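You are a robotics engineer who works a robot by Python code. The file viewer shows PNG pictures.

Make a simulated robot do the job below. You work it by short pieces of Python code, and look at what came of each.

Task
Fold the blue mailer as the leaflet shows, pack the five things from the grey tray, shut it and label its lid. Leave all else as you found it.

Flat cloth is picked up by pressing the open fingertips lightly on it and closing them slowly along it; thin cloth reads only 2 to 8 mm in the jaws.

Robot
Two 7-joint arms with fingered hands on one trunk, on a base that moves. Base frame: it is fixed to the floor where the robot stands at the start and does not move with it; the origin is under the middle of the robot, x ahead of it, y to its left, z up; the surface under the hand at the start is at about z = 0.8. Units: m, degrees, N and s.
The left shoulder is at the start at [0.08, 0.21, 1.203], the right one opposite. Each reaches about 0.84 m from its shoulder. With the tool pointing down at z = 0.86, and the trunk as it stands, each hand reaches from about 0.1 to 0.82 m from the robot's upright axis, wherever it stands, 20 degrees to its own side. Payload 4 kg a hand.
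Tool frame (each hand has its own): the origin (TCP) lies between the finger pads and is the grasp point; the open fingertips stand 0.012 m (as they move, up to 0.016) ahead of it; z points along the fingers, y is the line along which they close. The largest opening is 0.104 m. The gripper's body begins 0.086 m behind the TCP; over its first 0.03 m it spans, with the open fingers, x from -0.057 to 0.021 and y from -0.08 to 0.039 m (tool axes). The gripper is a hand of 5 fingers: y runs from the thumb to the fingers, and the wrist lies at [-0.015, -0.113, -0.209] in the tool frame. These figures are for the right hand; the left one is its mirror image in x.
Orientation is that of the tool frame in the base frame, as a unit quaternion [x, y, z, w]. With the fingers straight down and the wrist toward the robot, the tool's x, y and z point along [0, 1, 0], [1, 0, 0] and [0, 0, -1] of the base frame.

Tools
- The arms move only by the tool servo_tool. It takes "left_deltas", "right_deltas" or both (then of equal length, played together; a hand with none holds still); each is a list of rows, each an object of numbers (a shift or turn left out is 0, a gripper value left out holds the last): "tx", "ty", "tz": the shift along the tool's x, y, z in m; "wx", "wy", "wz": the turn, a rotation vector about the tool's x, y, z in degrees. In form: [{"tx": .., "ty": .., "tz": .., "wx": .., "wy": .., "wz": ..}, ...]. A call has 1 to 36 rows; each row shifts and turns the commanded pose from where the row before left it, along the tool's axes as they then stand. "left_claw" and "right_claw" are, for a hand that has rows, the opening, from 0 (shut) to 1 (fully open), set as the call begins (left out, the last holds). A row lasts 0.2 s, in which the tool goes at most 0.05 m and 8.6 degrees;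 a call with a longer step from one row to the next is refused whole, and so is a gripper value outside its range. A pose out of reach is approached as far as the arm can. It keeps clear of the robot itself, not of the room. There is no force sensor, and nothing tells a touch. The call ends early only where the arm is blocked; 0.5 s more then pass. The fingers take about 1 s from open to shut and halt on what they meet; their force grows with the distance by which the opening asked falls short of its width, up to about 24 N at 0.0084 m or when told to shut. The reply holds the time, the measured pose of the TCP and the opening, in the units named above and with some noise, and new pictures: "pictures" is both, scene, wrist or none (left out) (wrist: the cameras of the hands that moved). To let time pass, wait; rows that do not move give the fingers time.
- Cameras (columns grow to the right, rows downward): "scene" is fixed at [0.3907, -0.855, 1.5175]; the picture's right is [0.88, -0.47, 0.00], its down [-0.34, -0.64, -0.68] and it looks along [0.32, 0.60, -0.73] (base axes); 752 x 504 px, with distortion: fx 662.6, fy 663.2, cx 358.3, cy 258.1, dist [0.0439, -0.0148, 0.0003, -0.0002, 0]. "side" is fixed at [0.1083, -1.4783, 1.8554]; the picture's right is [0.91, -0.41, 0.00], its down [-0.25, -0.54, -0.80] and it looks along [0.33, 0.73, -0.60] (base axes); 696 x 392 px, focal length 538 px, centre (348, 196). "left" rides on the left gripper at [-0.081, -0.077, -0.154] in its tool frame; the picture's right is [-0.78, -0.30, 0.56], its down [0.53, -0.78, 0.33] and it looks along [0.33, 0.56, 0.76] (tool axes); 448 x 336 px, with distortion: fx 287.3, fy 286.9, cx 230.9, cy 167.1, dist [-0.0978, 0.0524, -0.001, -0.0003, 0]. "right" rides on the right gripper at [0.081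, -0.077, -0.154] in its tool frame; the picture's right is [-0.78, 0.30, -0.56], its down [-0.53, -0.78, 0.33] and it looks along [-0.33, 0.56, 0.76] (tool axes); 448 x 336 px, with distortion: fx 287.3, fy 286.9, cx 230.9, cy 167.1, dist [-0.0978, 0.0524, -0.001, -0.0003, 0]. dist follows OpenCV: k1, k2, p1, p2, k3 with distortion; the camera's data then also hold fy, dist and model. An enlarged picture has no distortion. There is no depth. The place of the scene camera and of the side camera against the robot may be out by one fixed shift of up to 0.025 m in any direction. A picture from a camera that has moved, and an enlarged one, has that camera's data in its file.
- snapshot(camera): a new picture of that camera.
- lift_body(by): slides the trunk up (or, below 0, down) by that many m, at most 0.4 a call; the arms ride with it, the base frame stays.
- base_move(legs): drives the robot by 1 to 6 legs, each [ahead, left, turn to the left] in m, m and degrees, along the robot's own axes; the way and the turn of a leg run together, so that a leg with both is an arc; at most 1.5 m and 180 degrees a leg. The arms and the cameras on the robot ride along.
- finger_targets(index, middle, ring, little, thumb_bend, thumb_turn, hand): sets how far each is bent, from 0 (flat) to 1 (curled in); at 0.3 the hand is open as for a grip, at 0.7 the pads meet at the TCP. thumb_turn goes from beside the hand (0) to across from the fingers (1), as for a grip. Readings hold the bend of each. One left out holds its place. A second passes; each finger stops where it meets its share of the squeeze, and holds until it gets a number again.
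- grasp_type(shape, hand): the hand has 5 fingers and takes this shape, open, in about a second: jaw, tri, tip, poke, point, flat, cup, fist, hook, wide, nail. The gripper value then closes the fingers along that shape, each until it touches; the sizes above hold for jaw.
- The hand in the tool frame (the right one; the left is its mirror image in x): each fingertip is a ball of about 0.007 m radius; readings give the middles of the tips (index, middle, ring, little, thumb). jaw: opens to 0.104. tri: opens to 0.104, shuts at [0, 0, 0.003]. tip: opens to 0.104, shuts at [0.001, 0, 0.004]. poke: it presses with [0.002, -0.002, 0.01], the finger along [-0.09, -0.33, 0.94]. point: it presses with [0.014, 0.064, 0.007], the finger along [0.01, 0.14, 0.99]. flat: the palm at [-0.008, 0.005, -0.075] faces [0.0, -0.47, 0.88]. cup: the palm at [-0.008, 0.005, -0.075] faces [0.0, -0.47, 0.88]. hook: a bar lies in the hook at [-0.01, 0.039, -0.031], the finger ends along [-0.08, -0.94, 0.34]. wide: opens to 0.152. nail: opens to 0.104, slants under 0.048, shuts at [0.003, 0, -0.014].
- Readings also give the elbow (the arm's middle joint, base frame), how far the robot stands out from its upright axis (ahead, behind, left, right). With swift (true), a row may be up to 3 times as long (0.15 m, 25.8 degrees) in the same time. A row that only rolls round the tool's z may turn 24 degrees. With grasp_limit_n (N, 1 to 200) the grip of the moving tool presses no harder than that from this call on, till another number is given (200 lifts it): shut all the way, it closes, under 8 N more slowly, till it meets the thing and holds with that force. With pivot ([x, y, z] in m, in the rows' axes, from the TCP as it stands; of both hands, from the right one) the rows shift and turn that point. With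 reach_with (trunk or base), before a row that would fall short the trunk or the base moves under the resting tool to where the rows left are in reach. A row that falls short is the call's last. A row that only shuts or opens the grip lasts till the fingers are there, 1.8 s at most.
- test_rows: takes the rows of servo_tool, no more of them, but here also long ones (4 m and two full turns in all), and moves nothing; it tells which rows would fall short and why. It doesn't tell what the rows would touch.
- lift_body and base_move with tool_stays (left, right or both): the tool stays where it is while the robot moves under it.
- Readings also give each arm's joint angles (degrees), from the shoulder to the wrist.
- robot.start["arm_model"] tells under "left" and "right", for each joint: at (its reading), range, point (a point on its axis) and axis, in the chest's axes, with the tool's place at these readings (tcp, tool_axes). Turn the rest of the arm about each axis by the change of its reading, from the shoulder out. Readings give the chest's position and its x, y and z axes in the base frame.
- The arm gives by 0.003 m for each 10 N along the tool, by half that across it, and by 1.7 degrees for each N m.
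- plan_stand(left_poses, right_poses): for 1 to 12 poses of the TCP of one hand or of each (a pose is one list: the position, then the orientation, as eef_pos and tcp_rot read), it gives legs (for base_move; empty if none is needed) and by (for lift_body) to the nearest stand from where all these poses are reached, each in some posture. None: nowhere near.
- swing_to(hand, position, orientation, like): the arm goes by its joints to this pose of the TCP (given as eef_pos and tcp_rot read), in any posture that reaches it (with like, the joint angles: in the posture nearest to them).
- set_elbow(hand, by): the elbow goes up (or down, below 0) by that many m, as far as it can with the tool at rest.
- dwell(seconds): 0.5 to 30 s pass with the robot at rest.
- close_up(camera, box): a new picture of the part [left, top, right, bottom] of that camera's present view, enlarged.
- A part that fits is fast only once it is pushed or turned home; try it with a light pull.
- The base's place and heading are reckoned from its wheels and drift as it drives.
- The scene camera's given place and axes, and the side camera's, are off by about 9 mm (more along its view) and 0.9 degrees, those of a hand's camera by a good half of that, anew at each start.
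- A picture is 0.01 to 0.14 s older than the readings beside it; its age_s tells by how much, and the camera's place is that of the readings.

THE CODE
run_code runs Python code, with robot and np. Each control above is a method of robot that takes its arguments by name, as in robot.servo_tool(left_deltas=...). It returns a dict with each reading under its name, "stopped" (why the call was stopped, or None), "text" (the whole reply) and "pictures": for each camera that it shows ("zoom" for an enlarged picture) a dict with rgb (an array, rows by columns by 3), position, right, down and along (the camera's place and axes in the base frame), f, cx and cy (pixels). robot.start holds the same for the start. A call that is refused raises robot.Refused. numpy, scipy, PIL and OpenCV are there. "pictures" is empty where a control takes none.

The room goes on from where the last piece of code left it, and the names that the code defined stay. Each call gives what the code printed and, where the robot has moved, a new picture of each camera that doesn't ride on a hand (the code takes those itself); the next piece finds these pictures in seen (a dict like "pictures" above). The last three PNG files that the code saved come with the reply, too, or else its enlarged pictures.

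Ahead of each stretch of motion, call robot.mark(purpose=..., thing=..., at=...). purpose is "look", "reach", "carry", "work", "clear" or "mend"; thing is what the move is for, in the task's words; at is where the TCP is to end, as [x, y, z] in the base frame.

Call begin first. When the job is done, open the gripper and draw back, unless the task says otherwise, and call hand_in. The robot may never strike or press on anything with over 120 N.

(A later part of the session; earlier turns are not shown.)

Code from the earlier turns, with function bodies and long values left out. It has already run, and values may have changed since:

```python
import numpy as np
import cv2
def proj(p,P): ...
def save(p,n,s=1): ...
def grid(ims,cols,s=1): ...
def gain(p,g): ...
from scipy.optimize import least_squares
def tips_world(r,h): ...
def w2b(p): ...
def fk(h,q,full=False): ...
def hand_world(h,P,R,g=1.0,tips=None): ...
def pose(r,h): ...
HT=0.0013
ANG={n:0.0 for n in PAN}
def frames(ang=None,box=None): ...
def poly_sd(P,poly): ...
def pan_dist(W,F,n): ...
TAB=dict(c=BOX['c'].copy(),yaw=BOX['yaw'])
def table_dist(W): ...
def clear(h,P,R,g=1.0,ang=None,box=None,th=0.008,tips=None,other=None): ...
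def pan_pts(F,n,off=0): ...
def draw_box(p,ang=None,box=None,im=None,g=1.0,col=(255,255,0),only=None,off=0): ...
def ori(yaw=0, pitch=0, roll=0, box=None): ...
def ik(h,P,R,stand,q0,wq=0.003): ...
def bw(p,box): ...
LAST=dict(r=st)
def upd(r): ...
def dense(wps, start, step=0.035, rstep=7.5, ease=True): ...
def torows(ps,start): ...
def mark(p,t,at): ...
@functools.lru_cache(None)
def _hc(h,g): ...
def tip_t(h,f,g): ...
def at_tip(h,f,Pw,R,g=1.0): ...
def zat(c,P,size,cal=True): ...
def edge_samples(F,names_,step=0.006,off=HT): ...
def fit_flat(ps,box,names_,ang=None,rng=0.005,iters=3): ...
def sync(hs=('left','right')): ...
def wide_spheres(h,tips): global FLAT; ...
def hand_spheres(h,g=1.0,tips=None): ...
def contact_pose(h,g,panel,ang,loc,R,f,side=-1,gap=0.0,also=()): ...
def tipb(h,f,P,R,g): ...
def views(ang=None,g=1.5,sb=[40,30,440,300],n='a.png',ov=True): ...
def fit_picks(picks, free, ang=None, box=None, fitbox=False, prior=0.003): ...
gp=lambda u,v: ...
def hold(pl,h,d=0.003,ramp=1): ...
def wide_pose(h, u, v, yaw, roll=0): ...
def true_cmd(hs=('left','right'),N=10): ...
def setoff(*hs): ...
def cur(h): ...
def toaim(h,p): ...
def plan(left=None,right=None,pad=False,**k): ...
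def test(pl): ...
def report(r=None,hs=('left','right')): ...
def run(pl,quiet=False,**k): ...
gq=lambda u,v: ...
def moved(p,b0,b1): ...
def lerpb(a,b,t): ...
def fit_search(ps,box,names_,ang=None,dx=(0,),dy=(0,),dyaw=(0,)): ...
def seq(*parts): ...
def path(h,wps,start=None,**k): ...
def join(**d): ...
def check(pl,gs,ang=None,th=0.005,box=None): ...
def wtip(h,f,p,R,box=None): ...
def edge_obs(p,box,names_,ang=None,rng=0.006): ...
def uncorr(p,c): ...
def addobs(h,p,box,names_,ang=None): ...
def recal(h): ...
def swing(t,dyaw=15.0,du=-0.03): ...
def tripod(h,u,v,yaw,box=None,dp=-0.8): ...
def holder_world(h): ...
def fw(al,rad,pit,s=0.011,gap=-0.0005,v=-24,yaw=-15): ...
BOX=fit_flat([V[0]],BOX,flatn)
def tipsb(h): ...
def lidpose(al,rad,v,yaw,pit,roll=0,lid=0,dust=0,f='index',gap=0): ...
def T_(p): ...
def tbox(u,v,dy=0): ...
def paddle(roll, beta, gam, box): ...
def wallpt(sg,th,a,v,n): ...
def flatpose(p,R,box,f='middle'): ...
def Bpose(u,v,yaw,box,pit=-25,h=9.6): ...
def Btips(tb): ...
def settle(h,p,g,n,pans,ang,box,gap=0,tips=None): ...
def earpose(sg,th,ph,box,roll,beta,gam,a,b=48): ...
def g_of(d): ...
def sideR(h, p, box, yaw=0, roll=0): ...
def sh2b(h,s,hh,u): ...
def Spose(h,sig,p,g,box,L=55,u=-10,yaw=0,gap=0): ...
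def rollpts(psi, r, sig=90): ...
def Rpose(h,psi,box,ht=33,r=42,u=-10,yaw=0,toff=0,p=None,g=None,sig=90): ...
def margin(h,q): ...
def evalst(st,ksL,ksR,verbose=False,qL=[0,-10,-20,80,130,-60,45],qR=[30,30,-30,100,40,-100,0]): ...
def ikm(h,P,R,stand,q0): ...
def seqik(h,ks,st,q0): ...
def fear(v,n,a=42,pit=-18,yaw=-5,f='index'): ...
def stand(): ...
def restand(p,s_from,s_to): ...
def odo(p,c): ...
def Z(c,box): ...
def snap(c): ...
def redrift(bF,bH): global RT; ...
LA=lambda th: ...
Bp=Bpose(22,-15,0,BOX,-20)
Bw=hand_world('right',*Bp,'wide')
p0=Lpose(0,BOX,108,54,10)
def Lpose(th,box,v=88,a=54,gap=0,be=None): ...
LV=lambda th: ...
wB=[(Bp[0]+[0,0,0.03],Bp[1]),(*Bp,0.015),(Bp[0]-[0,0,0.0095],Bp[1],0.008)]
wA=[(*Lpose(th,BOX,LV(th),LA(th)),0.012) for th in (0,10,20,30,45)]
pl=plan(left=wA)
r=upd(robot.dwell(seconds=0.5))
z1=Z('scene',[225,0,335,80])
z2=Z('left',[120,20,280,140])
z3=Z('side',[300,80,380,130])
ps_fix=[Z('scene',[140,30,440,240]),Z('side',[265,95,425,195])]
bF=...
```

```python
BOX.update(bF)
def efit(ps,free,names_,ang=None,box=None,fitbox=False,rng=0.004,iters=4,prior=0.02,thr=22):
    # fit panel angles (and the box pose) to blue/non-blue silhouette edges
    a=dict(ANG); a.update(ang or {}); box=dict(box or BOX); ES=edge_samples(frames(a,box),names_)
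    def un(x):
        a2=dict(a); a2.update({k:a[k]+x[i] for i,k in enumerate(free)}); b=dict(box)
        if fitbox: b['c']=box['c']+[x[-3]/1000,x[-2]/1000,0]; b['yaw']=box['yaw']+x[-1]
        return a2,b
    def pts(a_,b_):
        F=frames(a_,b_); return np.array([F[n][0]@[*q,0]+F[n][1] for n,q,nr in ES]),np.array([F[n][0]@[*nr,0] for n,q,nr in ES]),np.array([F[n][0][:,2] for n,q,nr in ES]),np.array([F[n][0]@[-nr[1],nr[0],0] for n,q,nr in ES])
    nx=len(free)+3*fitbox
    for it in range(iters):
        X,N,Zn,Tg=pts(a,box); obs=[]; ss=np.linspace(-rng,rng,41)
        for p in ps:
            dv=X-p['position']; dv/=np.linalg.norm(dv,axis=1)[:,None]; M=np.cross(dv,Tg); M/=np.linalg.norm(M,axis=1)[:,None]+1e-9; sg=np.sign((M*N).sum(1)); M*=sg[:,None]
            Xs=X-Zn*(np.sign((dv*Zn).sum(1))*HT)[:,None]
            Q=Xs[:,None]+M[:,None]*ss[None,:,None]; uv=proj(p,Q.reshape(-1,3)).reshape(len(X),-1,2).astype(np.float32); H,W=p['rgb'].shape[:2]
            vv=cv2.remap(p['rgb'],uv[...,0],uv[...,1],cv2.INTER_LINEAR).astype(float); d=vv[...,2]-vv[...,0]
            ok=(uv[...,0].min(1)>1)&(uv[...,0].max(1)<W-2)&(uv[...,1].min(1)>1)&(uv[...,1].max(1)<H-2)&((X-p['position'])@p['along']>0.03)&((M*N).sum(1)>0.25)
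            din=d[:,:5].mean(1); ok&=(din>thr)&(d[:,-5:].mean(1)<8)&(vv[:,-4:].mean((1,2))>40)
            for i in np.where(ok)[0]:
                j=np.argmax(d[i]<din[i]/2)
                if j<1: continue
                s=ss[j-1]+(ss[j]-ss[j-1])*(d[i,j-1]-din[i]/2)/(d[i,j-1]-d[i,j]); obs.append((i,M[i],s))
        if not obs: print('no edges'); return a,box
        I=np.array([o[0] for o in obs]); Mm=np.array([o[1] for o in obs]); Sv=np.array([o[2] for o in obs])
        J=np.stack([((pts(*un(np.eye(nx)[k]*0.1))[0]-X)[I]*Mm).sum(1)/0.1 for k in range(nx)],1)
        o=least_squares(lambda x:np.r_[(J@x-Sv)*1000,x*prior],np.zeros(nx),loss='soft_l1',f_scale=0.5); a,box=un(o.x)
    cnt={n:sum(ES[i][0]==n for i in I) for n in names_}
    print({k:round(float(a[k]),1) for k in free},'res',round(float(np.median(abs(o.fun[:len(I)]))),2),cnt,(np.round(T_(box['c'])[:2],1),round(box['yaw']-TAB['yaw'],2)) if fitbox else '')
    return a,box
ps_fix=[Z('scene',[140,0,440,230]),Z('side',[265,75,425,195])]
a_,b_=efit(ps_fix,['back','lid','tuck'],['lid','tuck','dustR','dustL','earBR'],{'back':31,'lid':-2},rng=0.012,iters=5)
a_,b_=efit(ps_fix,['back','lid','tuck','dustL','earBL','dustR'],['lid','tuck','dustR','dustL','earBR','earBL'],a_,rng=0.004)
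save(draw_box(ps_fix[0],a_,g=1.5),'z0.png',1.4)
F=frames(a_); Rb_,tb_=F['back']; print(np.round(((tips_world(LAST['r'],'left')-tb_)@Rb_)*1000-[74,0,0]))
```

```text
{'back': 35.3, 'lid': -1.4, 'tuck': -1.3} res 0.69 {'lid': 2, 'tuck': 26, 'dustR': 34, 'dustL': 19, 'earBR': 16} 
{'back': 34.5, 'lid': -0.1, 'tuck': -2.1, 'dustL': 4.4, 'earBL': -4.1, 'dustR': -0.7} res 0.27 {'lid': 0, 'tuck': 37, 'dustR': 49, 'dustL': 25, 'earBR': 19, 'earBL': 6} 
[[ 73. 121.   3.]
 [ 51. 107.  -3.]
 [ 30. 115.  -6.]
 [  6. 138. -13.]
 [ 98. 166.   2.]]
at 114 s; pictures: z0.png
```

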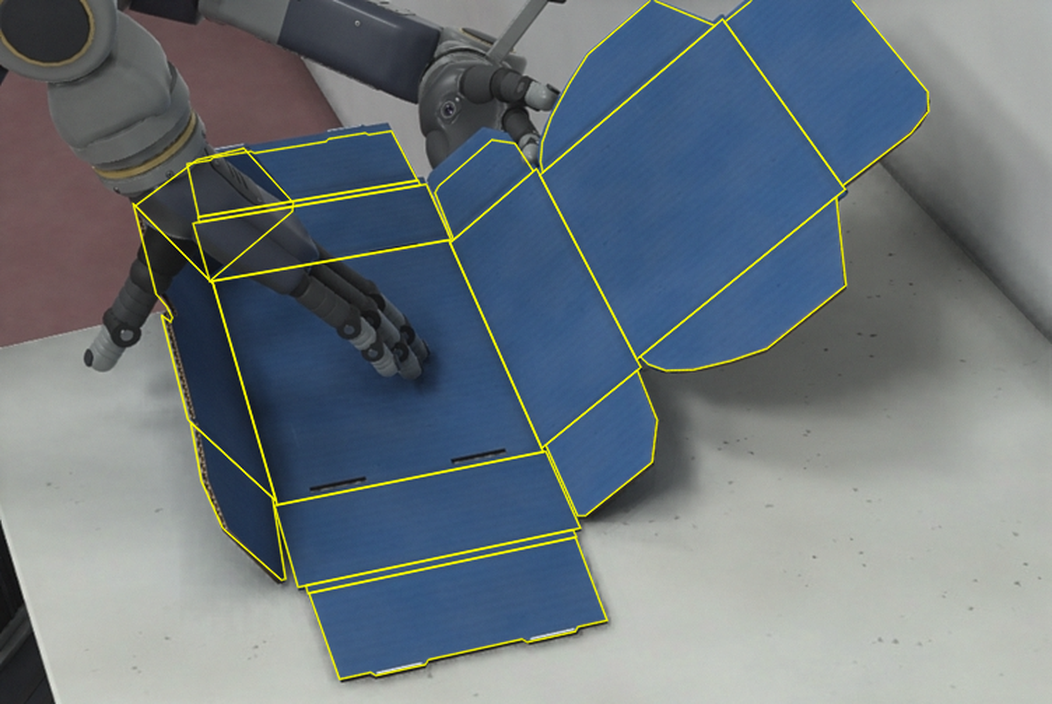

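```python
ANG.update(back=35,dustL=3)
def Lp(th,v,a,lag,be,defl=0):
    p=flatpose(wallpt(1,th,a,v,-8.6),paddle(th-lag,be,0,BOX),BOX); n=frames({'back':th})['back'][0][:,2]
    P,R=settle('left',p,'flat',-n,('back','lid'),{'back':th},BOX,0); return P+n*defl/1000,R
SQ=[(34,107,55,20,18),(38,92,60,20,14),(48,78,62,16,16),(60,64,62,10,18),(75,52,62,4,21),(90,48,62,3,22),(105,48,62,3,22),(120,48,62,3,22)]
Bw=holder_world('right')
for s in SQ:
    p=Lp(*s); print(s[0],tipb('left','middle',*p,'flat'),clear('left',*p,'flat',{'back':s[0]},BOX,0.008,other=Bw))
print(tipb('left','middle',*cur('left'),'flat'),tipb('left','middle',*Lp(*SQ[0],9),'flat'))
pl=plan(left=[(*Lp(*s,9),0.015) for s in SQ]); test(pl)
```

```text
34 [127. 107.  21.] ['back:ring 0', 'earBL:little -6', 'sideL:little 2', 'TABLE:ring_nail 7']
38 [130.  92.  26.] ['back:ring 0', 'earBL:little -6', 'sideL:little 7']
48 [128.  78.  36.] ['back:little 0', 'earBL:little -0', 'TABLE:little_nail -0']
60 [114.  64.  49.] ['back:little 0', 'lid:index 3', 'earBL:little 1', 'TABLE:little_nail 3']
75 [100.  52.  58.] ['back:middle 1', 'lid:index 0', 'TABLE:little 6']
90 [84. 48. 63.] ['back:middle 2', 'lid:index 0']
105 [68. 48. 64.] ['back:middle 2', 'lid:index 0']
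120 [52. 48. 60.] ['back:middle 2', 'lid:index 0']
[113. 101.  35.] [122. 107.  29.]
test: 19 rows; every row is in reach
at 114 s; pictures: scene, side
```

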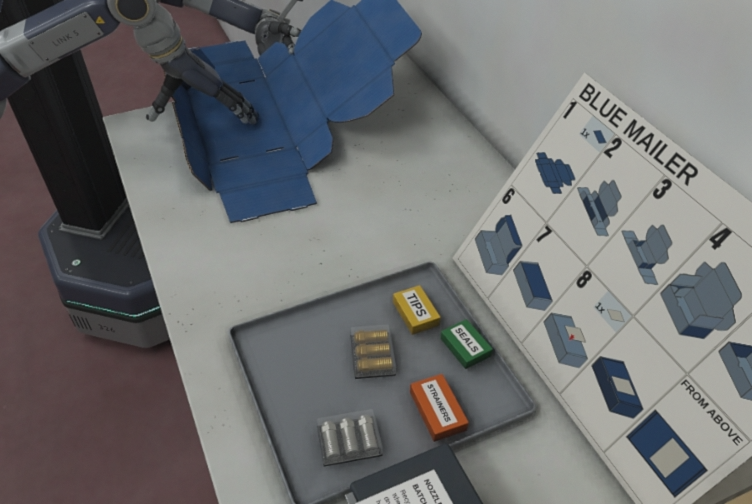

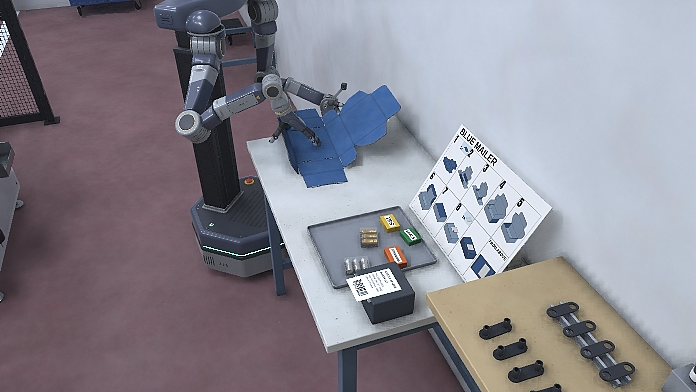

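```python
SQ=[(34,107,55,20,18),(39,94,60,20,15),(49,86,63,14,17),(61,74,64,8,19)]
P,R=cur('right')
pB_=path('right',[(P-[0,0,0.012],R,0.006)]); pA_=path('left',[(*Lp(*s,9),0.012) for s in SQ])
pl=join(right=pB_,left=[cur('left')]+pA_)
mark('work','back wall of the blue mailer',pA_[-1][0]); r=run(pl); r=upd(robot.dwell(seconds=0.5)); report(r); print(tipsb('left'),tipsb('right'))
ps_fix=[Z('scene',[140,0,440,230]),Z('side',[265,65,425,195])]
bF=fit_search(ps_fix,BOX,['sideR','stripR','innerR','sideL','innerL'],dyaw=(-3,0,3)); BOX.update(bF)
a_,b_=efit(ps_fix,['back','lid'],['lid','tuck','dustR','dustL','earBR'],{'back':58},rng=0.015,iters=5)
v=views(a_,n='v7.png',sb=[100,0,460,240])
Rb_,tb_=frames(a_)['back']; print(np.round(((tips_world(LAST['r'],'left')-tb_)@Rb_)*1000-[74,0,0]))
```

```text
left P [0.7743 0.2853 0.8971] err [ 4.2  2.4 -2.3] [ 0.9 -0.2  1. ] off [-0.9 -1.2  1.2] open 0.0959 bend [0.01, 0.0, 0.0, 0.03, 0.7, 0.0] q [-26.  10.  28.  71. 104. -84.  21.]
right P [0.5949 0.1433 0.8132] err [4.7 2.4 6.7] [-1.3 -3.8 -0.1] off [-0.8  0.2  1.5] open 0.1502 bend [0.0, 0.0, 0.0, 0.0, 0.29, 0.96] q [ 76.  49. -81. 112.  57. -90. -13.]
t 116.6 stopped None
left P [0.7738 0.2849 0.8971] err [ 3.7  2.  -2.3] [ 0.9 -0.2  1. ] off [-0.9 -1.2  1.2] open 0.0959 bend [0.01, 0.0, 0.0, 0.0, 0.7, 0.0] q [-26.  10.  28.  71. 104. -84.  21.]
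right P [0.5935 0.1412 0.8122] err [3.3 0.3 5.7] [-0.9 -3.8  0. ] off [-0.8  0.2  1.5] open 0.1473 bend [0.0, 0.0, 0.0, 0.0, 0.29, 0.96] q [ 76.  49. -81. 112.  57. -90. -13.]
t 117.2 stopped None
[[126.  89.  69.]
 [111.  78.  53.]
 [ 98.  88.  34.]
 [ 87. 113.  16.]
 [146. 133.  90.]] [[  17.   15.   10.]
 [  35.   -7.    7.]
 [  23.  -29.    9.]
 [   6.  -51.   27.]
 [-144.   -7.   31.]]
fit n 68 med res mm 0.54 {'c': array([0.6734, 0.128 , 0.8   ]), 'yaw': np.float64(-8.937125237484507)}

{'back': 59.7, 'lid': -0.6} res 0.37 {'lid': 1, 'tuck': 7, 'dustR': 34, 'dustL': 7, 'earBR': 17} 
[[ 87.  91. -13.]
 [ 65.  80.  -8.]
 [ 42.  90.  -6.]
 [ 21. 115.  -7.]
 [115. 135. -21.]]
at 117 s; pictures: scene, side, v7.png
```

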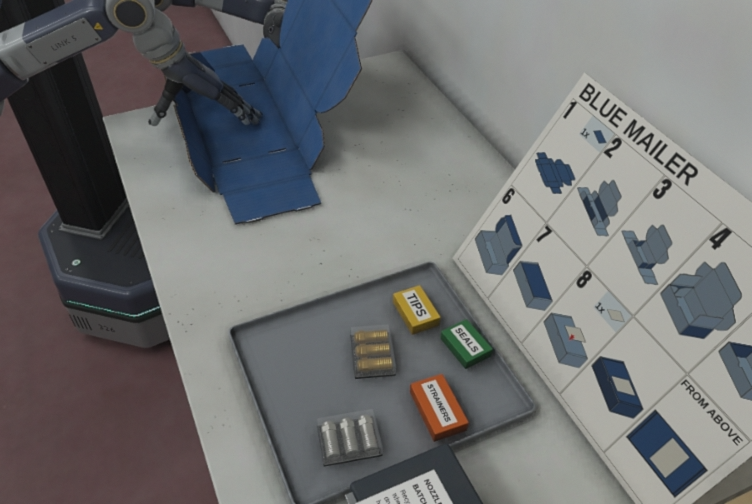

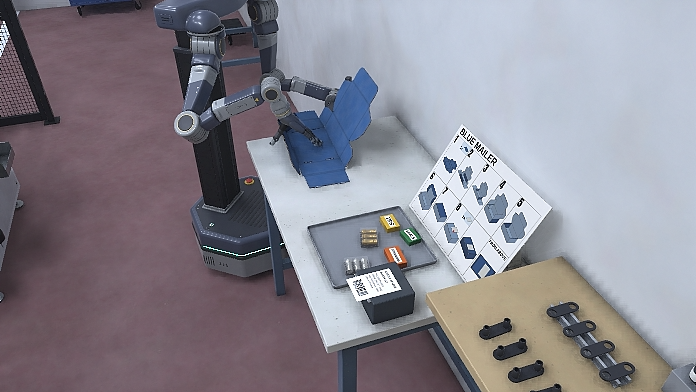

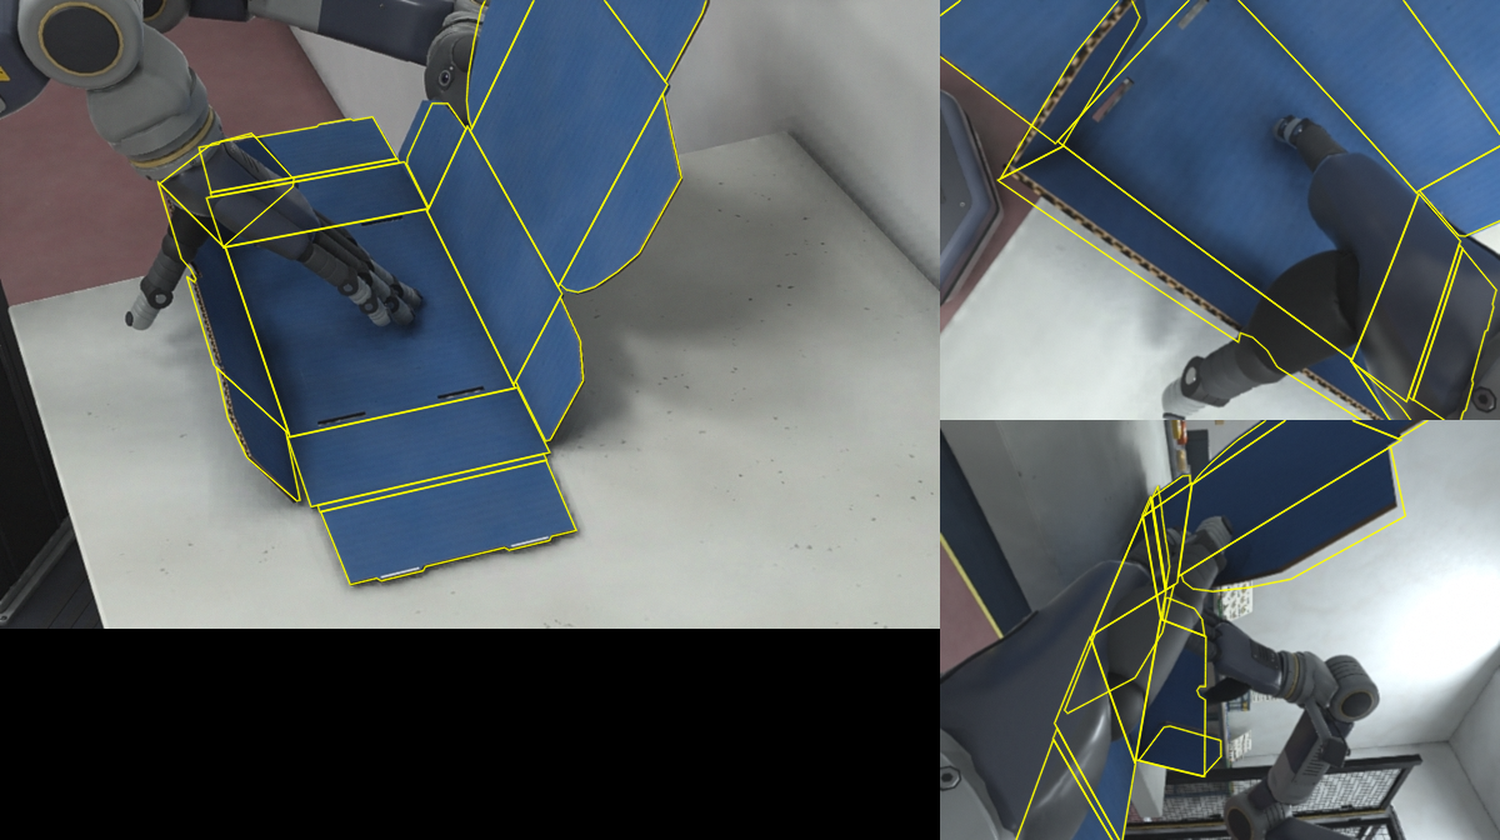

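```python
ANG.update(back=59.7,front=63,dustL=2)
def thumb_tip(tb):
    return np.array([0.003,np.interp(tb,[0,0.3,0.5,0.7,0.8,0.9],[-0.081,-0.0593,-0.034,-0.008,0.004,0.015]),np.interp(tb,[0,0.3,0.5,0.7,0.8,0.9],[-0.010,0.002,0.006,0.003,-0.001,-0.007])])
Pm,Rm=pose(LAST['r'],'right'); T0=np.array(LAST['r']['right_fingertips'])
for tb in (0.3,0.4,0.5,0.6,0.7,0.75,0.8,0.85):
    T=T0.copy(); T[4]=thumb_tip(tb); out=[]
    for g in (1.0,'wide'):
        W,L=hand_world('right',Pm,Rm,g,T); W=W[L=='thumb']
        th=next((t for t in np.arange(125,40,-0.5) if pan_dist(W,frames({'front':t}),'front').min()<0),None); out.append(th)
    print(tb,np.round(w2b(Pm+Rm.apply(T[4]))*1000),out)
Bw=holder_world('right')
for th in (110,115,120,125,130): print(th,clear('right',Pm,Rm,'wide',{'back':th},th=0.02))
```

```text
0.3 [-139.   -0.   27.] [np.float64(54.5), np.float64(62.5)]
0.4 [-127.    1.   21.] [np.float64(65.5), np.float64(72.0)]
0.5 [-115.    1.   16.] [np.float64(71.5), np.float64(77.5)]
0.6 [-103.    2.   14.] [np.float64(77.0), np.float64(82.0)]
0.7 [-90.   3.  12.] [np.float64(82.0), np.float64(87.5)]
0.75 [-83.   3.  12.] [np.float64(85.0), np.float64(97.0)]
0.8 [-77.   4.  12.] [np.float64(122.5), np.float64(122.5)]
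0.85 [-71.   4.  13.] [np.float64(125.0), np.float64(125.0)]
110 ['base:middle -2', 'front:thumb 1', 'TABLE:middle 0']
115 ['base:middle -2', 'front:thumb 1', 'TABLE:middle 0']
120 ['base:middle -2', 'front:thumb 1', 'back:middle_nail 20', 'tuck:wrist 7', 'TABLE:middle 0']
125 ['base:middle -2', 'front:thumb 1', 'back:middle_nail 18', 'lid:wrist 13', 'tuck:wrist -15', 'TABLE:middle 0']
130 ['base:middle -2', 'front:thumb 1', 'back:middle 15', 'lid:wrist -3', 'tuck:wrist -35', 'TABLE:middle 0']
at 117 s; pictures: none, as the robot has not moved
```

```python
mark('work','front and back walls of the blue mailer',Lp(122,48,62,3,22,13)[0])
r=upd(robot.finger_targets(hand='right',thumb_bend=0.68)); print(r['right_bend'],tipsb('right'))
SQ=[(75,58,62,4,21,9),(90,50,62,3,22,11),(106,48,62,3,22,12),(122,48,62,3,22,13)]
pl=plan(left=[(*Lp(*s),0.014) for s in SQ])
if test(pl): r=run(pl)
r=upd(robot.dwell(seconds=0.5)); report(r); print(tipsb('left'),tipsb('right'))
ps_fix=[Z('scene',[120,0,420,230]),Z('side',[245,55,425,195])]
bF=fit_search(ps_fix,BOX,['sideR','stripR','innerR'],dyaw=(-3,0,3,6)); BOX.update(bF)
v=views({'back':120,'front':85},n='v8.png',sb=[100,0,460,240])
```

```text
[0.0, 0.0, 0.0, 0.0, 0.32, 1.0] [[  17.   20.   10.]
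 [  35.    0.    8.]
 [  25.  -24.   11.]
 [   6.  -46.   26.]
 [-113.    5.   16.]]
test: 9 rows; every row is in reach
left P [0.6871 0.271  0.8372] err [3.5 1.2 1.1] [-0.8 -0.   1.1] off [-0.9 -1.2  1.2] open 0.0959 bend [0.01, 0.0, 0.0, 0.0, 0.7, 0.0] q [-30.   8.  17.  93.  69. -75. -10.]
right P [0.5934 0.1435 0.8118] err [3.2 2.6 5.3] [-0.9 -3.4  0.4] off [-0.8  0.2  1.5] open 0.1172 bend [0.0, 0.0, 0.0, 0.0, 0.32, 0.91] q [ 75.  49. -81. 111.  57. -90. -13.]
t 120.8 stopped None
left P [0.6869 0.271  0.8372] err [3.3 1.2 1.1] [-0.9 -0.   1.2] off [-0.9 -1.2  1.2] open 0.0959 bend [0.01, 0.0, 0.0, 0.0, 0.7, 0.0] q [-30.   8.  17.  93.  69. -75. -10.]
right P [0.5935 0.1427 0.8131] err [3.3 1.8 6.6] [-0.9 -3.4  0.1] off [-0.8  0.2  1.5] open 0.0976 bend [0.0, 0.0, 0.0, 0.0, 0.33, 0.87] q [ 75.  49. -81. 111.  57. -90. -13.]
t 121.3 stopped None
[[ 35.  62.  76.]
 [ 45.  50.  54.]
 [ 57.  60.  36.]
 [ 71.  85.  20.]
 [ 27. 106. 103.]] [[ 20.  19.  11.]
 [ 35.   0.   8.]
 [ 27. -24.  13.]
 [  5. -45.  27.]
 [-92.  22.  10.]]
fit n 42 med res mm 0.2 {'c': array([0.6722, 0.1285, 0.8   ]), 'yaw': np.float64(-9.680310201309021)}
at 121 s; pictures: scene, side, v8.png
```

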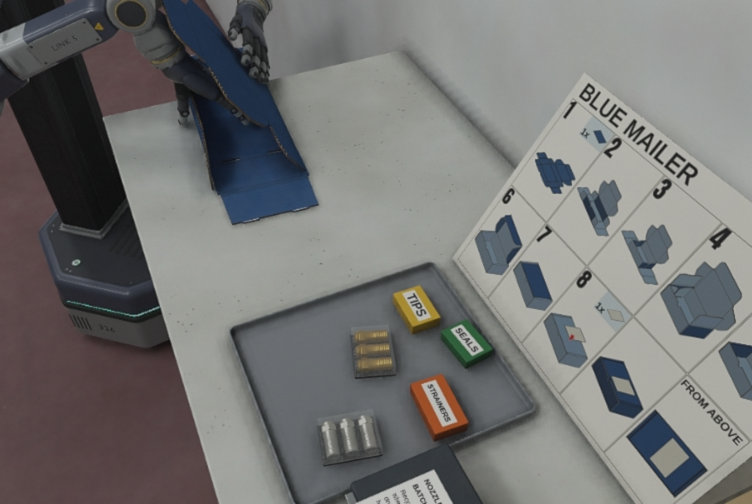

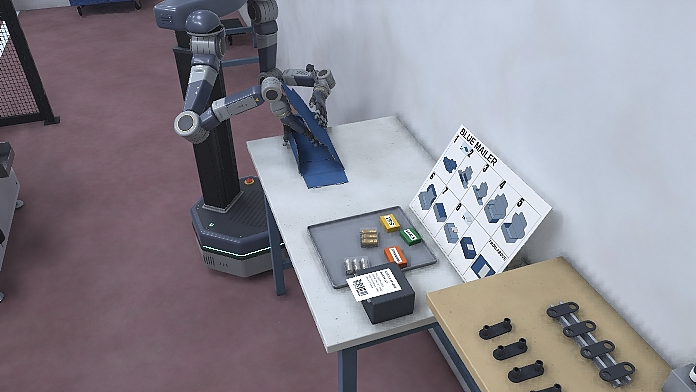

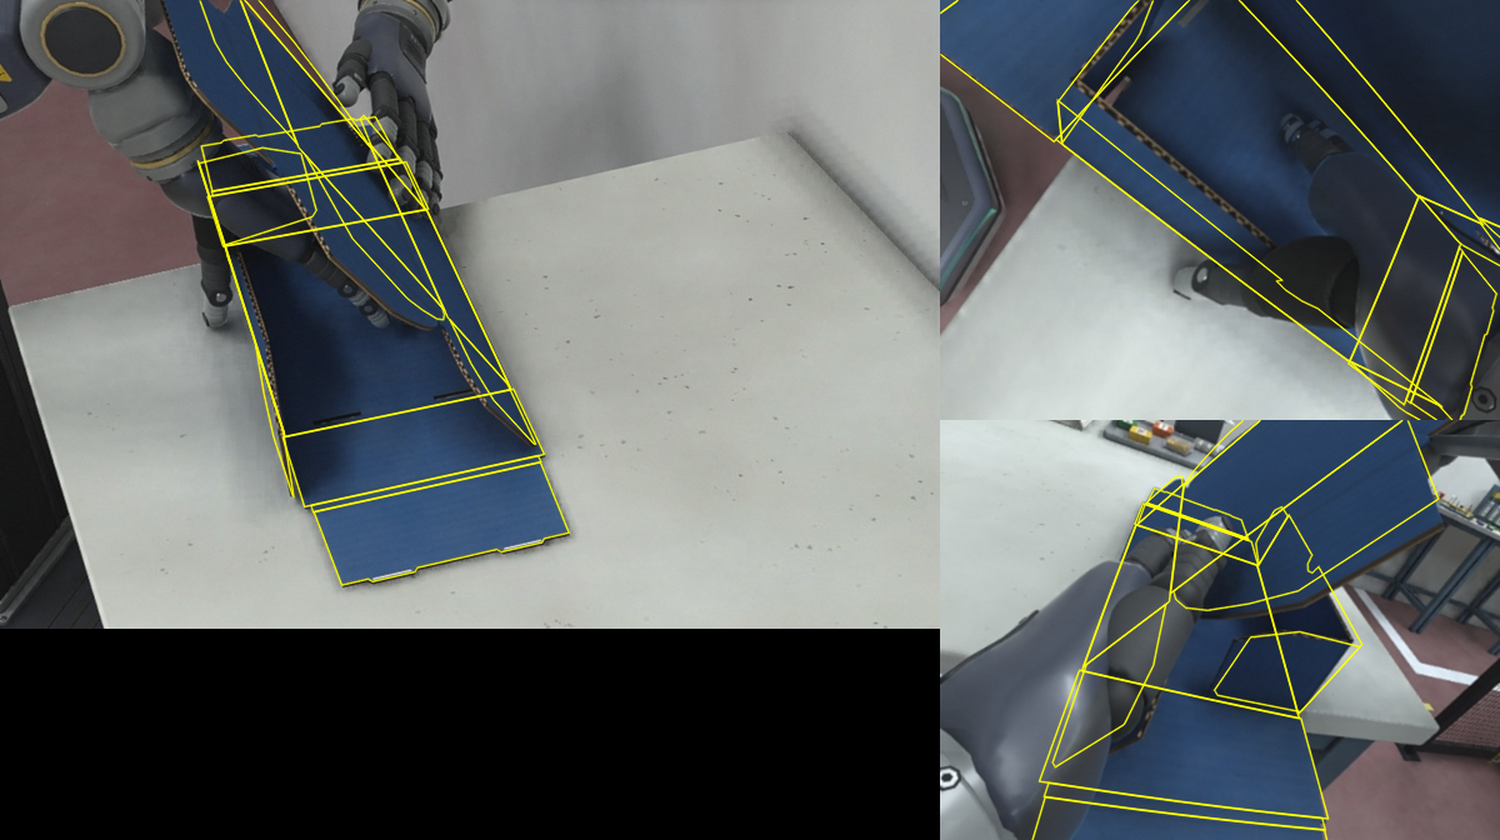

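```python
def wallangs():
    ps=[Z('scene',[130,0,400,220]),Z('side',[245,55,405,195])]
    return ps
ps_fix=wallangs()
a_,b_=efit(ps_fix+[snap('left')],['back','lid'],['lid','tuck','dustR','dustL','earBR'],{'back':126,'front':93},rng=0.012,iters=5)
for i in range(3):
    r=upd(robot.dwell(seconds=5)); report(r); print(tipsb('left')[1],tipsb('right')[4])
v=views(a_,n='v9.png',sb=[130,10,400,200])
```

```text
{'back': 124.2, 'lid': 0.5} res 0.38 {'lid': 1, 'tuck': 7, 'dustR': 4, 'dustL': 8, 'earBR': 4} 
left P [0.6868 0.2706 0.8371] err [3.2 0.8 1. ] [-0.9 -0.   1. ] off [-0.9 -1.2  1.2] open 0.0959 bend [0.01, 0.0, 0.0, 0.0, 0.7, 0.0] q [-30.   8.  17.  92.  69. -75. -10.]
right P [0.5932 0.143  0.8127] err [3.  2.1 6.2] [-0.8 -3.5  0.2] off [-0.8  0.2  1.5] open 0.0926 bend [0.0, 0.0, 0.0, 0.0, 0.33, 0.77] q [ 75.  49. -81. 111.  57. -90. -13.]
t 126.3 stopped None
[44. 50. 54.] [-82.  15.  11.]
left P [0.6872 0.2697 0.8378] err [ 3.6 -0.1  1.7] [-0.8 -0.1  1. ] off [-0.9 -1.2  1.2] open 0.0959 bend [0.01, 0.0, 0.0, 0.0, 0.7, 0.0] q [-30.   8.  17.  92.  69. -75. -10.]
right P [0.5932 0.143  0.8127] err [3.  2.1 6.2] [-0.8 -3.5  0.2] off [-0.8  0.2  1.5] open 0.0926 bend [0.0, 0.0, 0.0, 0.0, 0.33, 0.77] q [ 75.  49. -81. 111.  57. -90. -13.]
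t 131.3 stopped None
[46. 49. 56.] [-82.  15.  11.]
left P [0.687  0.2701 0.8381] err [3.4 0.3 2. ] [-0.8 -0.1  1. ] off [-0.9 -1.2  1.2] open 0.0959 bend [0.01, 0.0, 0.0, 0.0, 0.7, 0.0] q [-30.   8.  17.  92.  69. -75. -10.]
right P [0.5932 0.143  0.8127] err [3.  2.1 6.2] [-0.8 -3.5  0.2] off [-0.8  0.2  1.5] open 0.0926 bend [0.0, 0.0, 0.0, 0.0, 0.33, 0.77] q [ 75.  49. -81. 111.  57. -90. -13.]
t 136.3 stopped None
[50. 50. 58.] [-82.  15.  11.]
at 136 s; pictures: scene, side, v9.png
```

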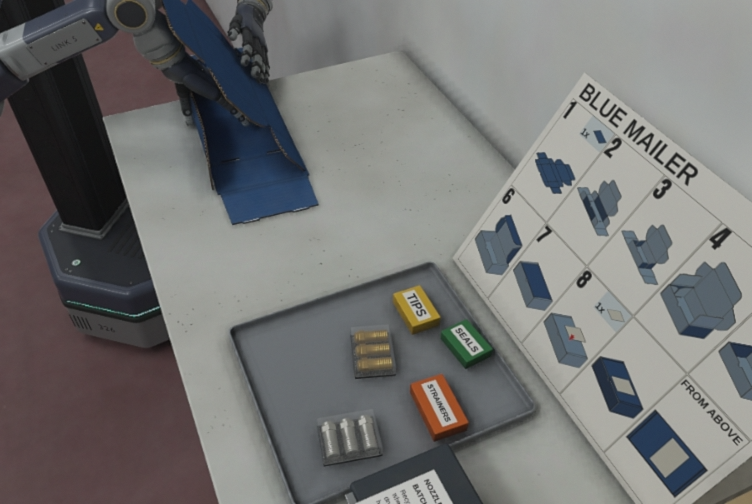

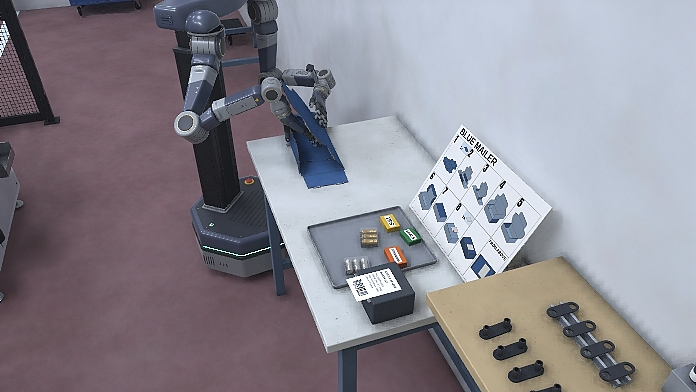

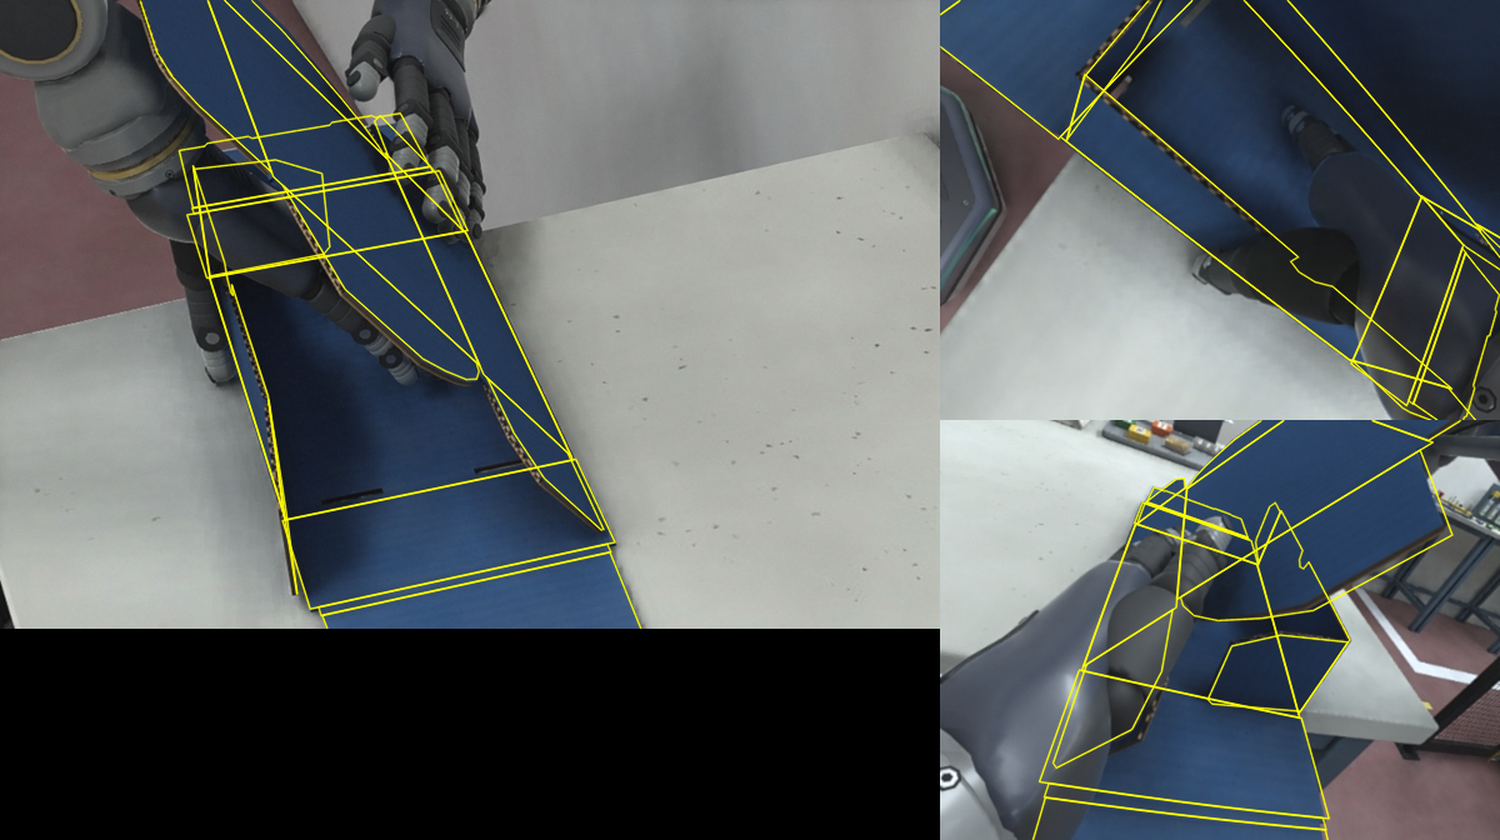

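```python
ANG.update(front=93,back=124)
SQ=[(106,48,62,3,22,8),(90,52,62,3,22,4),(75,58,62,4,21,0)]
pl=plan(left=[(*Lp(*s),0.018) for s in SQ])
mark('work','back wall of the blue mailer',pl['left'][-1][0]); r=run(pl); r=upd(robot.dwell(seconds=0.5)); report(r); print(tipsb('left'),tipsb('right'))
ps_fix=wallangs()
a_,b_=efit(ps_fix+[snap('left')],['back','lid'],['lid','tuck','dustR','dustL','earBR'],{'back':77},rng=0.015,iters=5)
v=views(a_,n='v10.png',sb=[130,0,430,200])
Rb_,tb_=frames(a_)['back']; print(np.round(((tips_world(LAST['r'],'left')-tb_)@Rb_)*1000-[74,0,0]))
```

```text
left P [0.7506 0.2704 0.8845] err [ 1.5  2.1 -1.3] [ 0.  -0.   0.1] off [-0.9 -1.2  1.2] open 0.0959 bend [0.01, 0.0, 0.01, 0.0, 0.7, 0.0] q [-27.  15.  28.  70.  93. -88.   9.]
right P [0.5932 0.1429 0.8127] err [3.  2.  6.2] [-0.8 -3.5  0.2] off [-0.8  0.2  1.5] open 0.0924 bend [0.0, 0.0, 0.0, 0.0, 0.33, 0.77] q [ 75.  49. -81. 111.  57. -90. -13.]
t 138.3 stopped None
left P [0.7504 0.2703 0.8845] err [ 1.3  2.  -1.3] [ 0.1 -0.1  0.2] off [-0.9 -1.2  1.2] open 0.0959 bend [0.01, 0.0, 0.01, 0.0, 0.7, 0.0] q [-27.  15.  28.  70.  93. -88.   9.]
right P [0.5932 0.1429 0.8127] err [3.  2.  6.2] [-0.8 -3.5  0.2] off [-0.8  0.2  1.5] open 0.0924 bend [0.0, 0.0, 0.0, 0.0, 0.33, 0.77] q [ 75.  49. -81. 111.  57. -90. -13.]
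t 138.8 stopped None
[[111.  72.  77.]
 [102.  61.  56.]
 [ 96.  70.  37.]
 [ 93.  94.  13.]
 [126. 116. 102.]] [[ 26.  22.  16.]
 [ 37.   1.   9.]
 [ 25. -23.  11.]
 [  7. -47.  27.]
 [-81.  15.  10.]]
{'back': 72.3, 'lid': -0.1} res 0.43 {'lid': 1, 'tuck': 5, 'dustR': 29, 'dustL': 10, 'earBR': 22} 
[[ 84.  72. -12.]
 [ 61.  61. -10.]
 [ 41.  70. -10.]
 [ 17.  94. -15.]
 [112. 116. -19.]]
at 139 s; pictures: scene, side, v10.png
```

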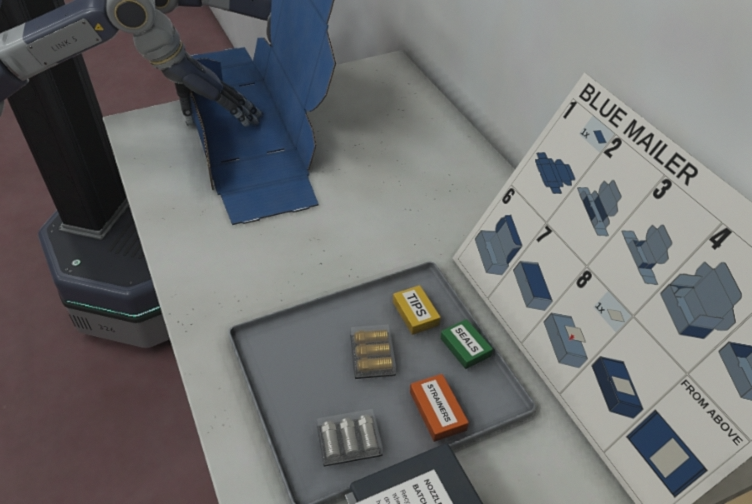

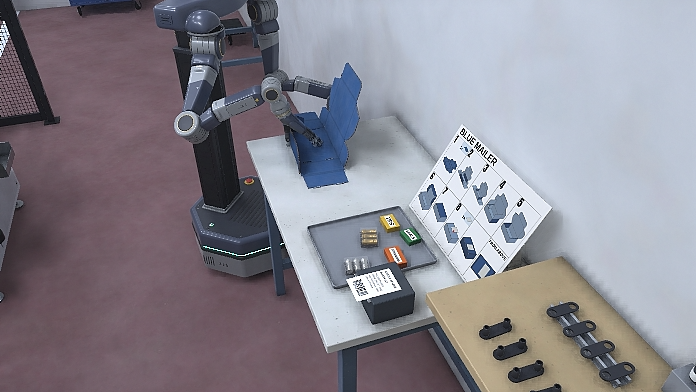

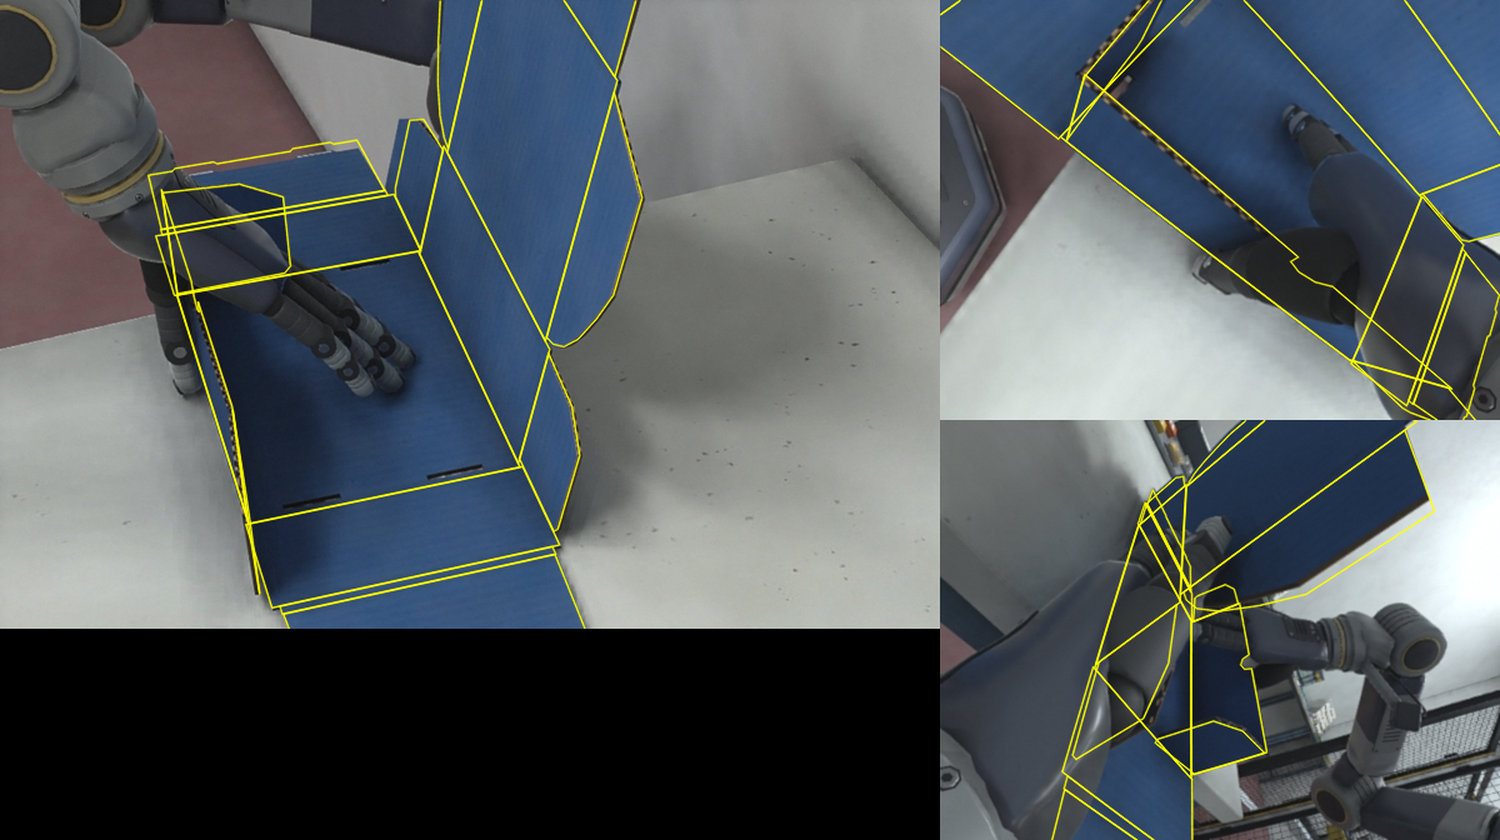

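```python
SQ=[(90,50,61,3,22,5),(106,48,60,3,22,9),(122,48,59,3,22,12),(134,48,58,3,24,16)]
pl=plan(left=[(*Lp(*s),0.016) for s in SQ])
if test(pl):
    mark('work','back wall of the blue mailer',pl['left'][-1][0]); r=run(pl)
print(tipsb('left'),tipsb('right'))
z1=Z('scene',[150,0,350,190]); z2=Z('side',[255,50,375,190])
a_={'back':134,'lid':-12}
save(grid([draw_box(z1,a_,g=1.6,only=['back','lid','tuck','earBR','dustR']),gain(z1,1.6)],2),'z0.png'); save(gain(z2,1.2),'z1.png',1.4)
```

```text
test: 9 rows; every row is in reach
left P [0.687  0.272  0.8168] err [ 5.  -0.3  2.4] [-1.6 -0.4  1.3] off [-0.9 -1.2  1.2] open 0.0 bend [0.0, 0.0, 0.0, 0.0, 0.7, 0.0] q [-32.   8.  17.  95.  61. -75. -16.]
right P [0.5932 0.1429 0.8127] err [3.  2.  6.2] [-0.8 -3.5  0.2] off [-0.8  0.2  1.5] open 0.0924 bend [0.0, 0.0, 0.0, 0.0, 0.33, 0.77] q [ 76.  49. -81. 111.  57. -90. -13.]
t 141.1 stopped None
[[ 26.  60.  64.]
 [ 40.  50.  47.]
 [ 54.  58.  29.]
 [ 69.  84.  15.]
 [ 11. 106.  89.]] [[ 26.  22.  16.]
 [ 37.   1.   9.]
 [ 25. -23.  11.]
 [  7. -47.  27.]
 [-83.  14.  10.]]
at 141 s; pictures: scene, side, z0.png, z1.png
```

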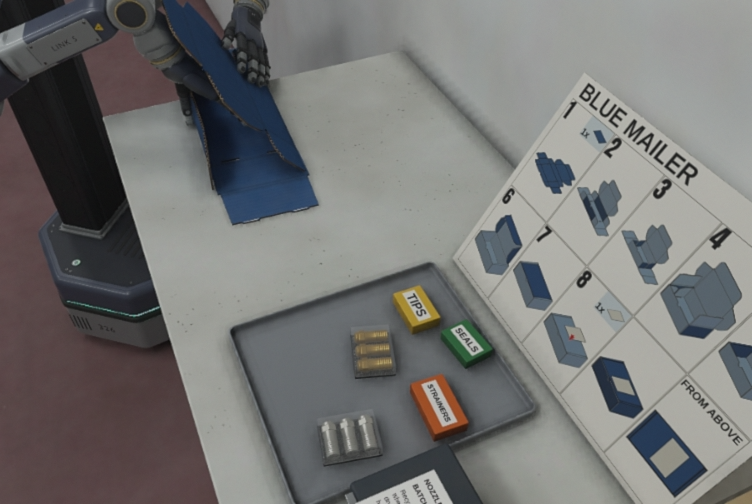

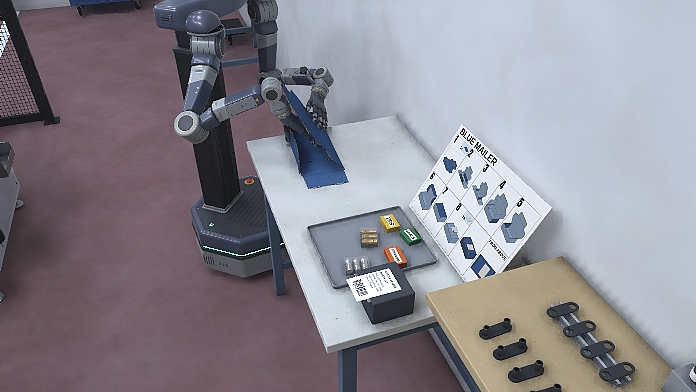

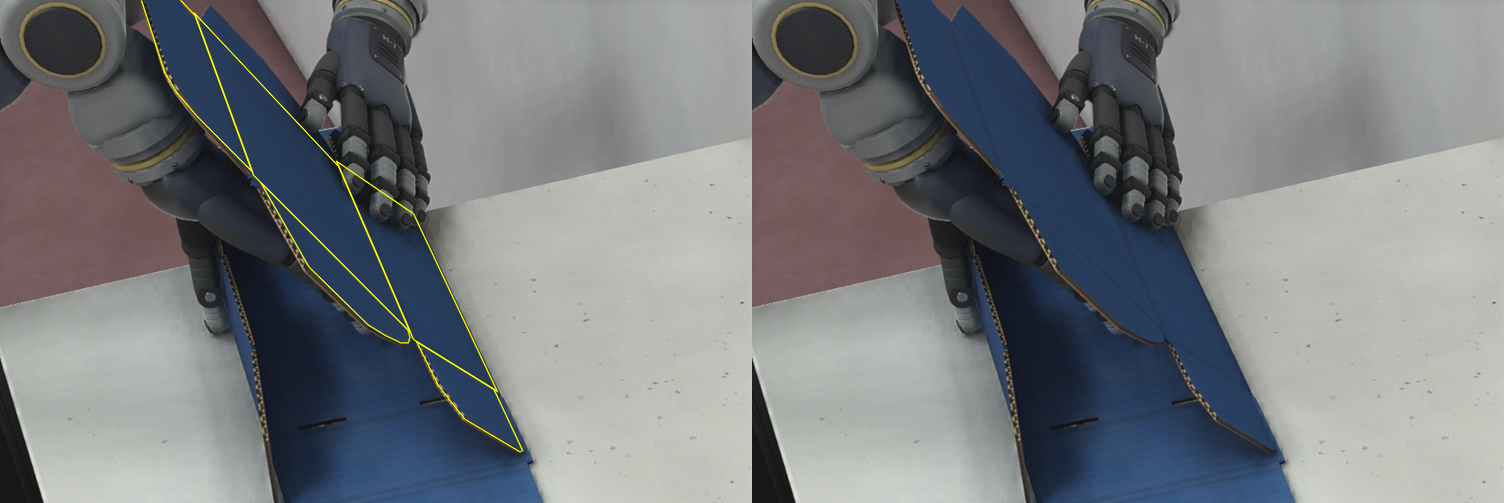

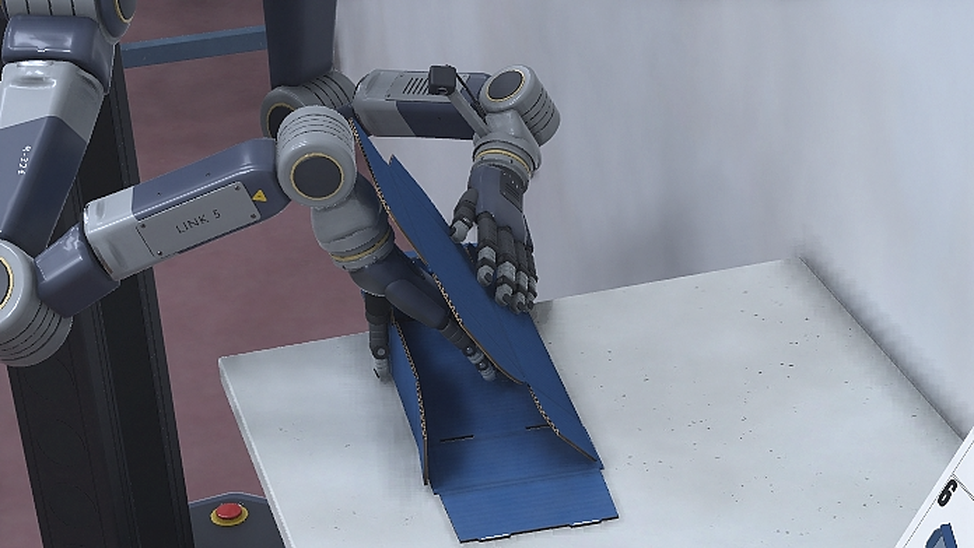

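```python
r=upd(robot.dwell(seconds=30)); report(r)
SQ=[(120,48,60,3,22,8),(104,52,61,3,22,4),(88,66,62,3,20,0),(72,95,60,0,14,0)]
pl=plan(left=[(*Lp(*s),0.02) for s in SQ])
if test(pl):
    mark('reach','left back ear of the blue mailer',pl['left'][-1][0]); r=run(pl)
r=upd(robot.dwell(seconds=0.5)); print(tipsb('left'),tipsb('right'))
ps_fix=wallangs()
a_,b_=efit(ps_fix+[snap('left')],['back','lid'],['lid','tuck','dustR','dustL','earBR'],{'back':82,'lid':-5},rng=0.02,iters=6)
a_,b_=efit(ps_fix+[snap('left')],['back','lid','tuck'],['lid','tuck','dustR','dustL','earBR'],a_,rng=0.005,iters=3)
v=views(a_,n='v11.png',sb=[130,0,430,200])
Rb_,tb_=frames(a_)['back']; print(np.round(((tips_world(LAST['r'],'left')-tb_)@Rb_)*1000-[74,0,0]))
```

```text
left P [0.6878 0.2724 0.8182] err [5.8 0.1 3.8] [-2.  -0.7  1.9] off [-0.9 -1.2  1.2] open 0.096 bend [0.01, 0.0, 0.01, 0.0, 0.7, 0.0] q [-32.   8.  18.  95.  61. -74. -16.]
right P [0.5931 0.1431 0.8128] err [2.9 2.2 6.3] [-0.8 -3.5  0.2] off [-0.8  0.2  1.5] open 0.0924 bend [0.0, 0.0, 0.0, 0.0, 0.33, 0.77] q [ 76.  49. -81. 111.  57. -90. -13.]
t 171.1 stopped None
test: 9 rows; every row is in reach
left P [0.7503 0.2989 0.8842] err [ 2.3  0.2 -0.1] [ 0.2 -0.1  0.1] off [-0.9 -1.2  1.2] open 0.0 bend [0.0, 0.0, 0.01, 0.0, 0.7, 0.0] q [-27.   5.  27.  82.  96. -80.  11.]
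right P [0.5931 0.143  0.8128] err [2.9 2.1 6.3] [-0.8 -3.5  0.2] off [-0.8  0.2  1.5] open 0.0924 bend [0.0, 0.0, 0.0, 0.0, 0.33, 0.77] q [ 75.  49. -81. 111.  57. -90. -13.]
t 173.5 stopped None
[[113. 107.  75.]
 [107.  96.  54.]
 [101. 105.  34.]
 [ 95. 131.  12.]
 [125. 153. 101.]] [[ 26.  22.  16.]
 [ 37.   1.   9.]
 [ 25. -23.  11.]
 [  7. -46.  27.]
 [-83.  15.  10.]]
{'back': 74.4, 'lid': 1.1} res 0.58 {'lid': 1, 'tuck': 5, 'dustR': 30, 'dustL': 9, 'earBR': 22} 
{'back': 74.2, 'lid': 1.4, 'tuck': -4.4} res 0.59 {'lid': 1, 'tuck': 6, 'dustR': 33, 'dustL': 12, 'earBR': 32} 
[[ 82. 107. -18.]
 [ 59.  96. -18.]
 [ 39. 105. -17.]
 [ 16. 131. -17.]
 [110. 153. -21.]]
at 174 s; pictures: scene, side, v11.png
```

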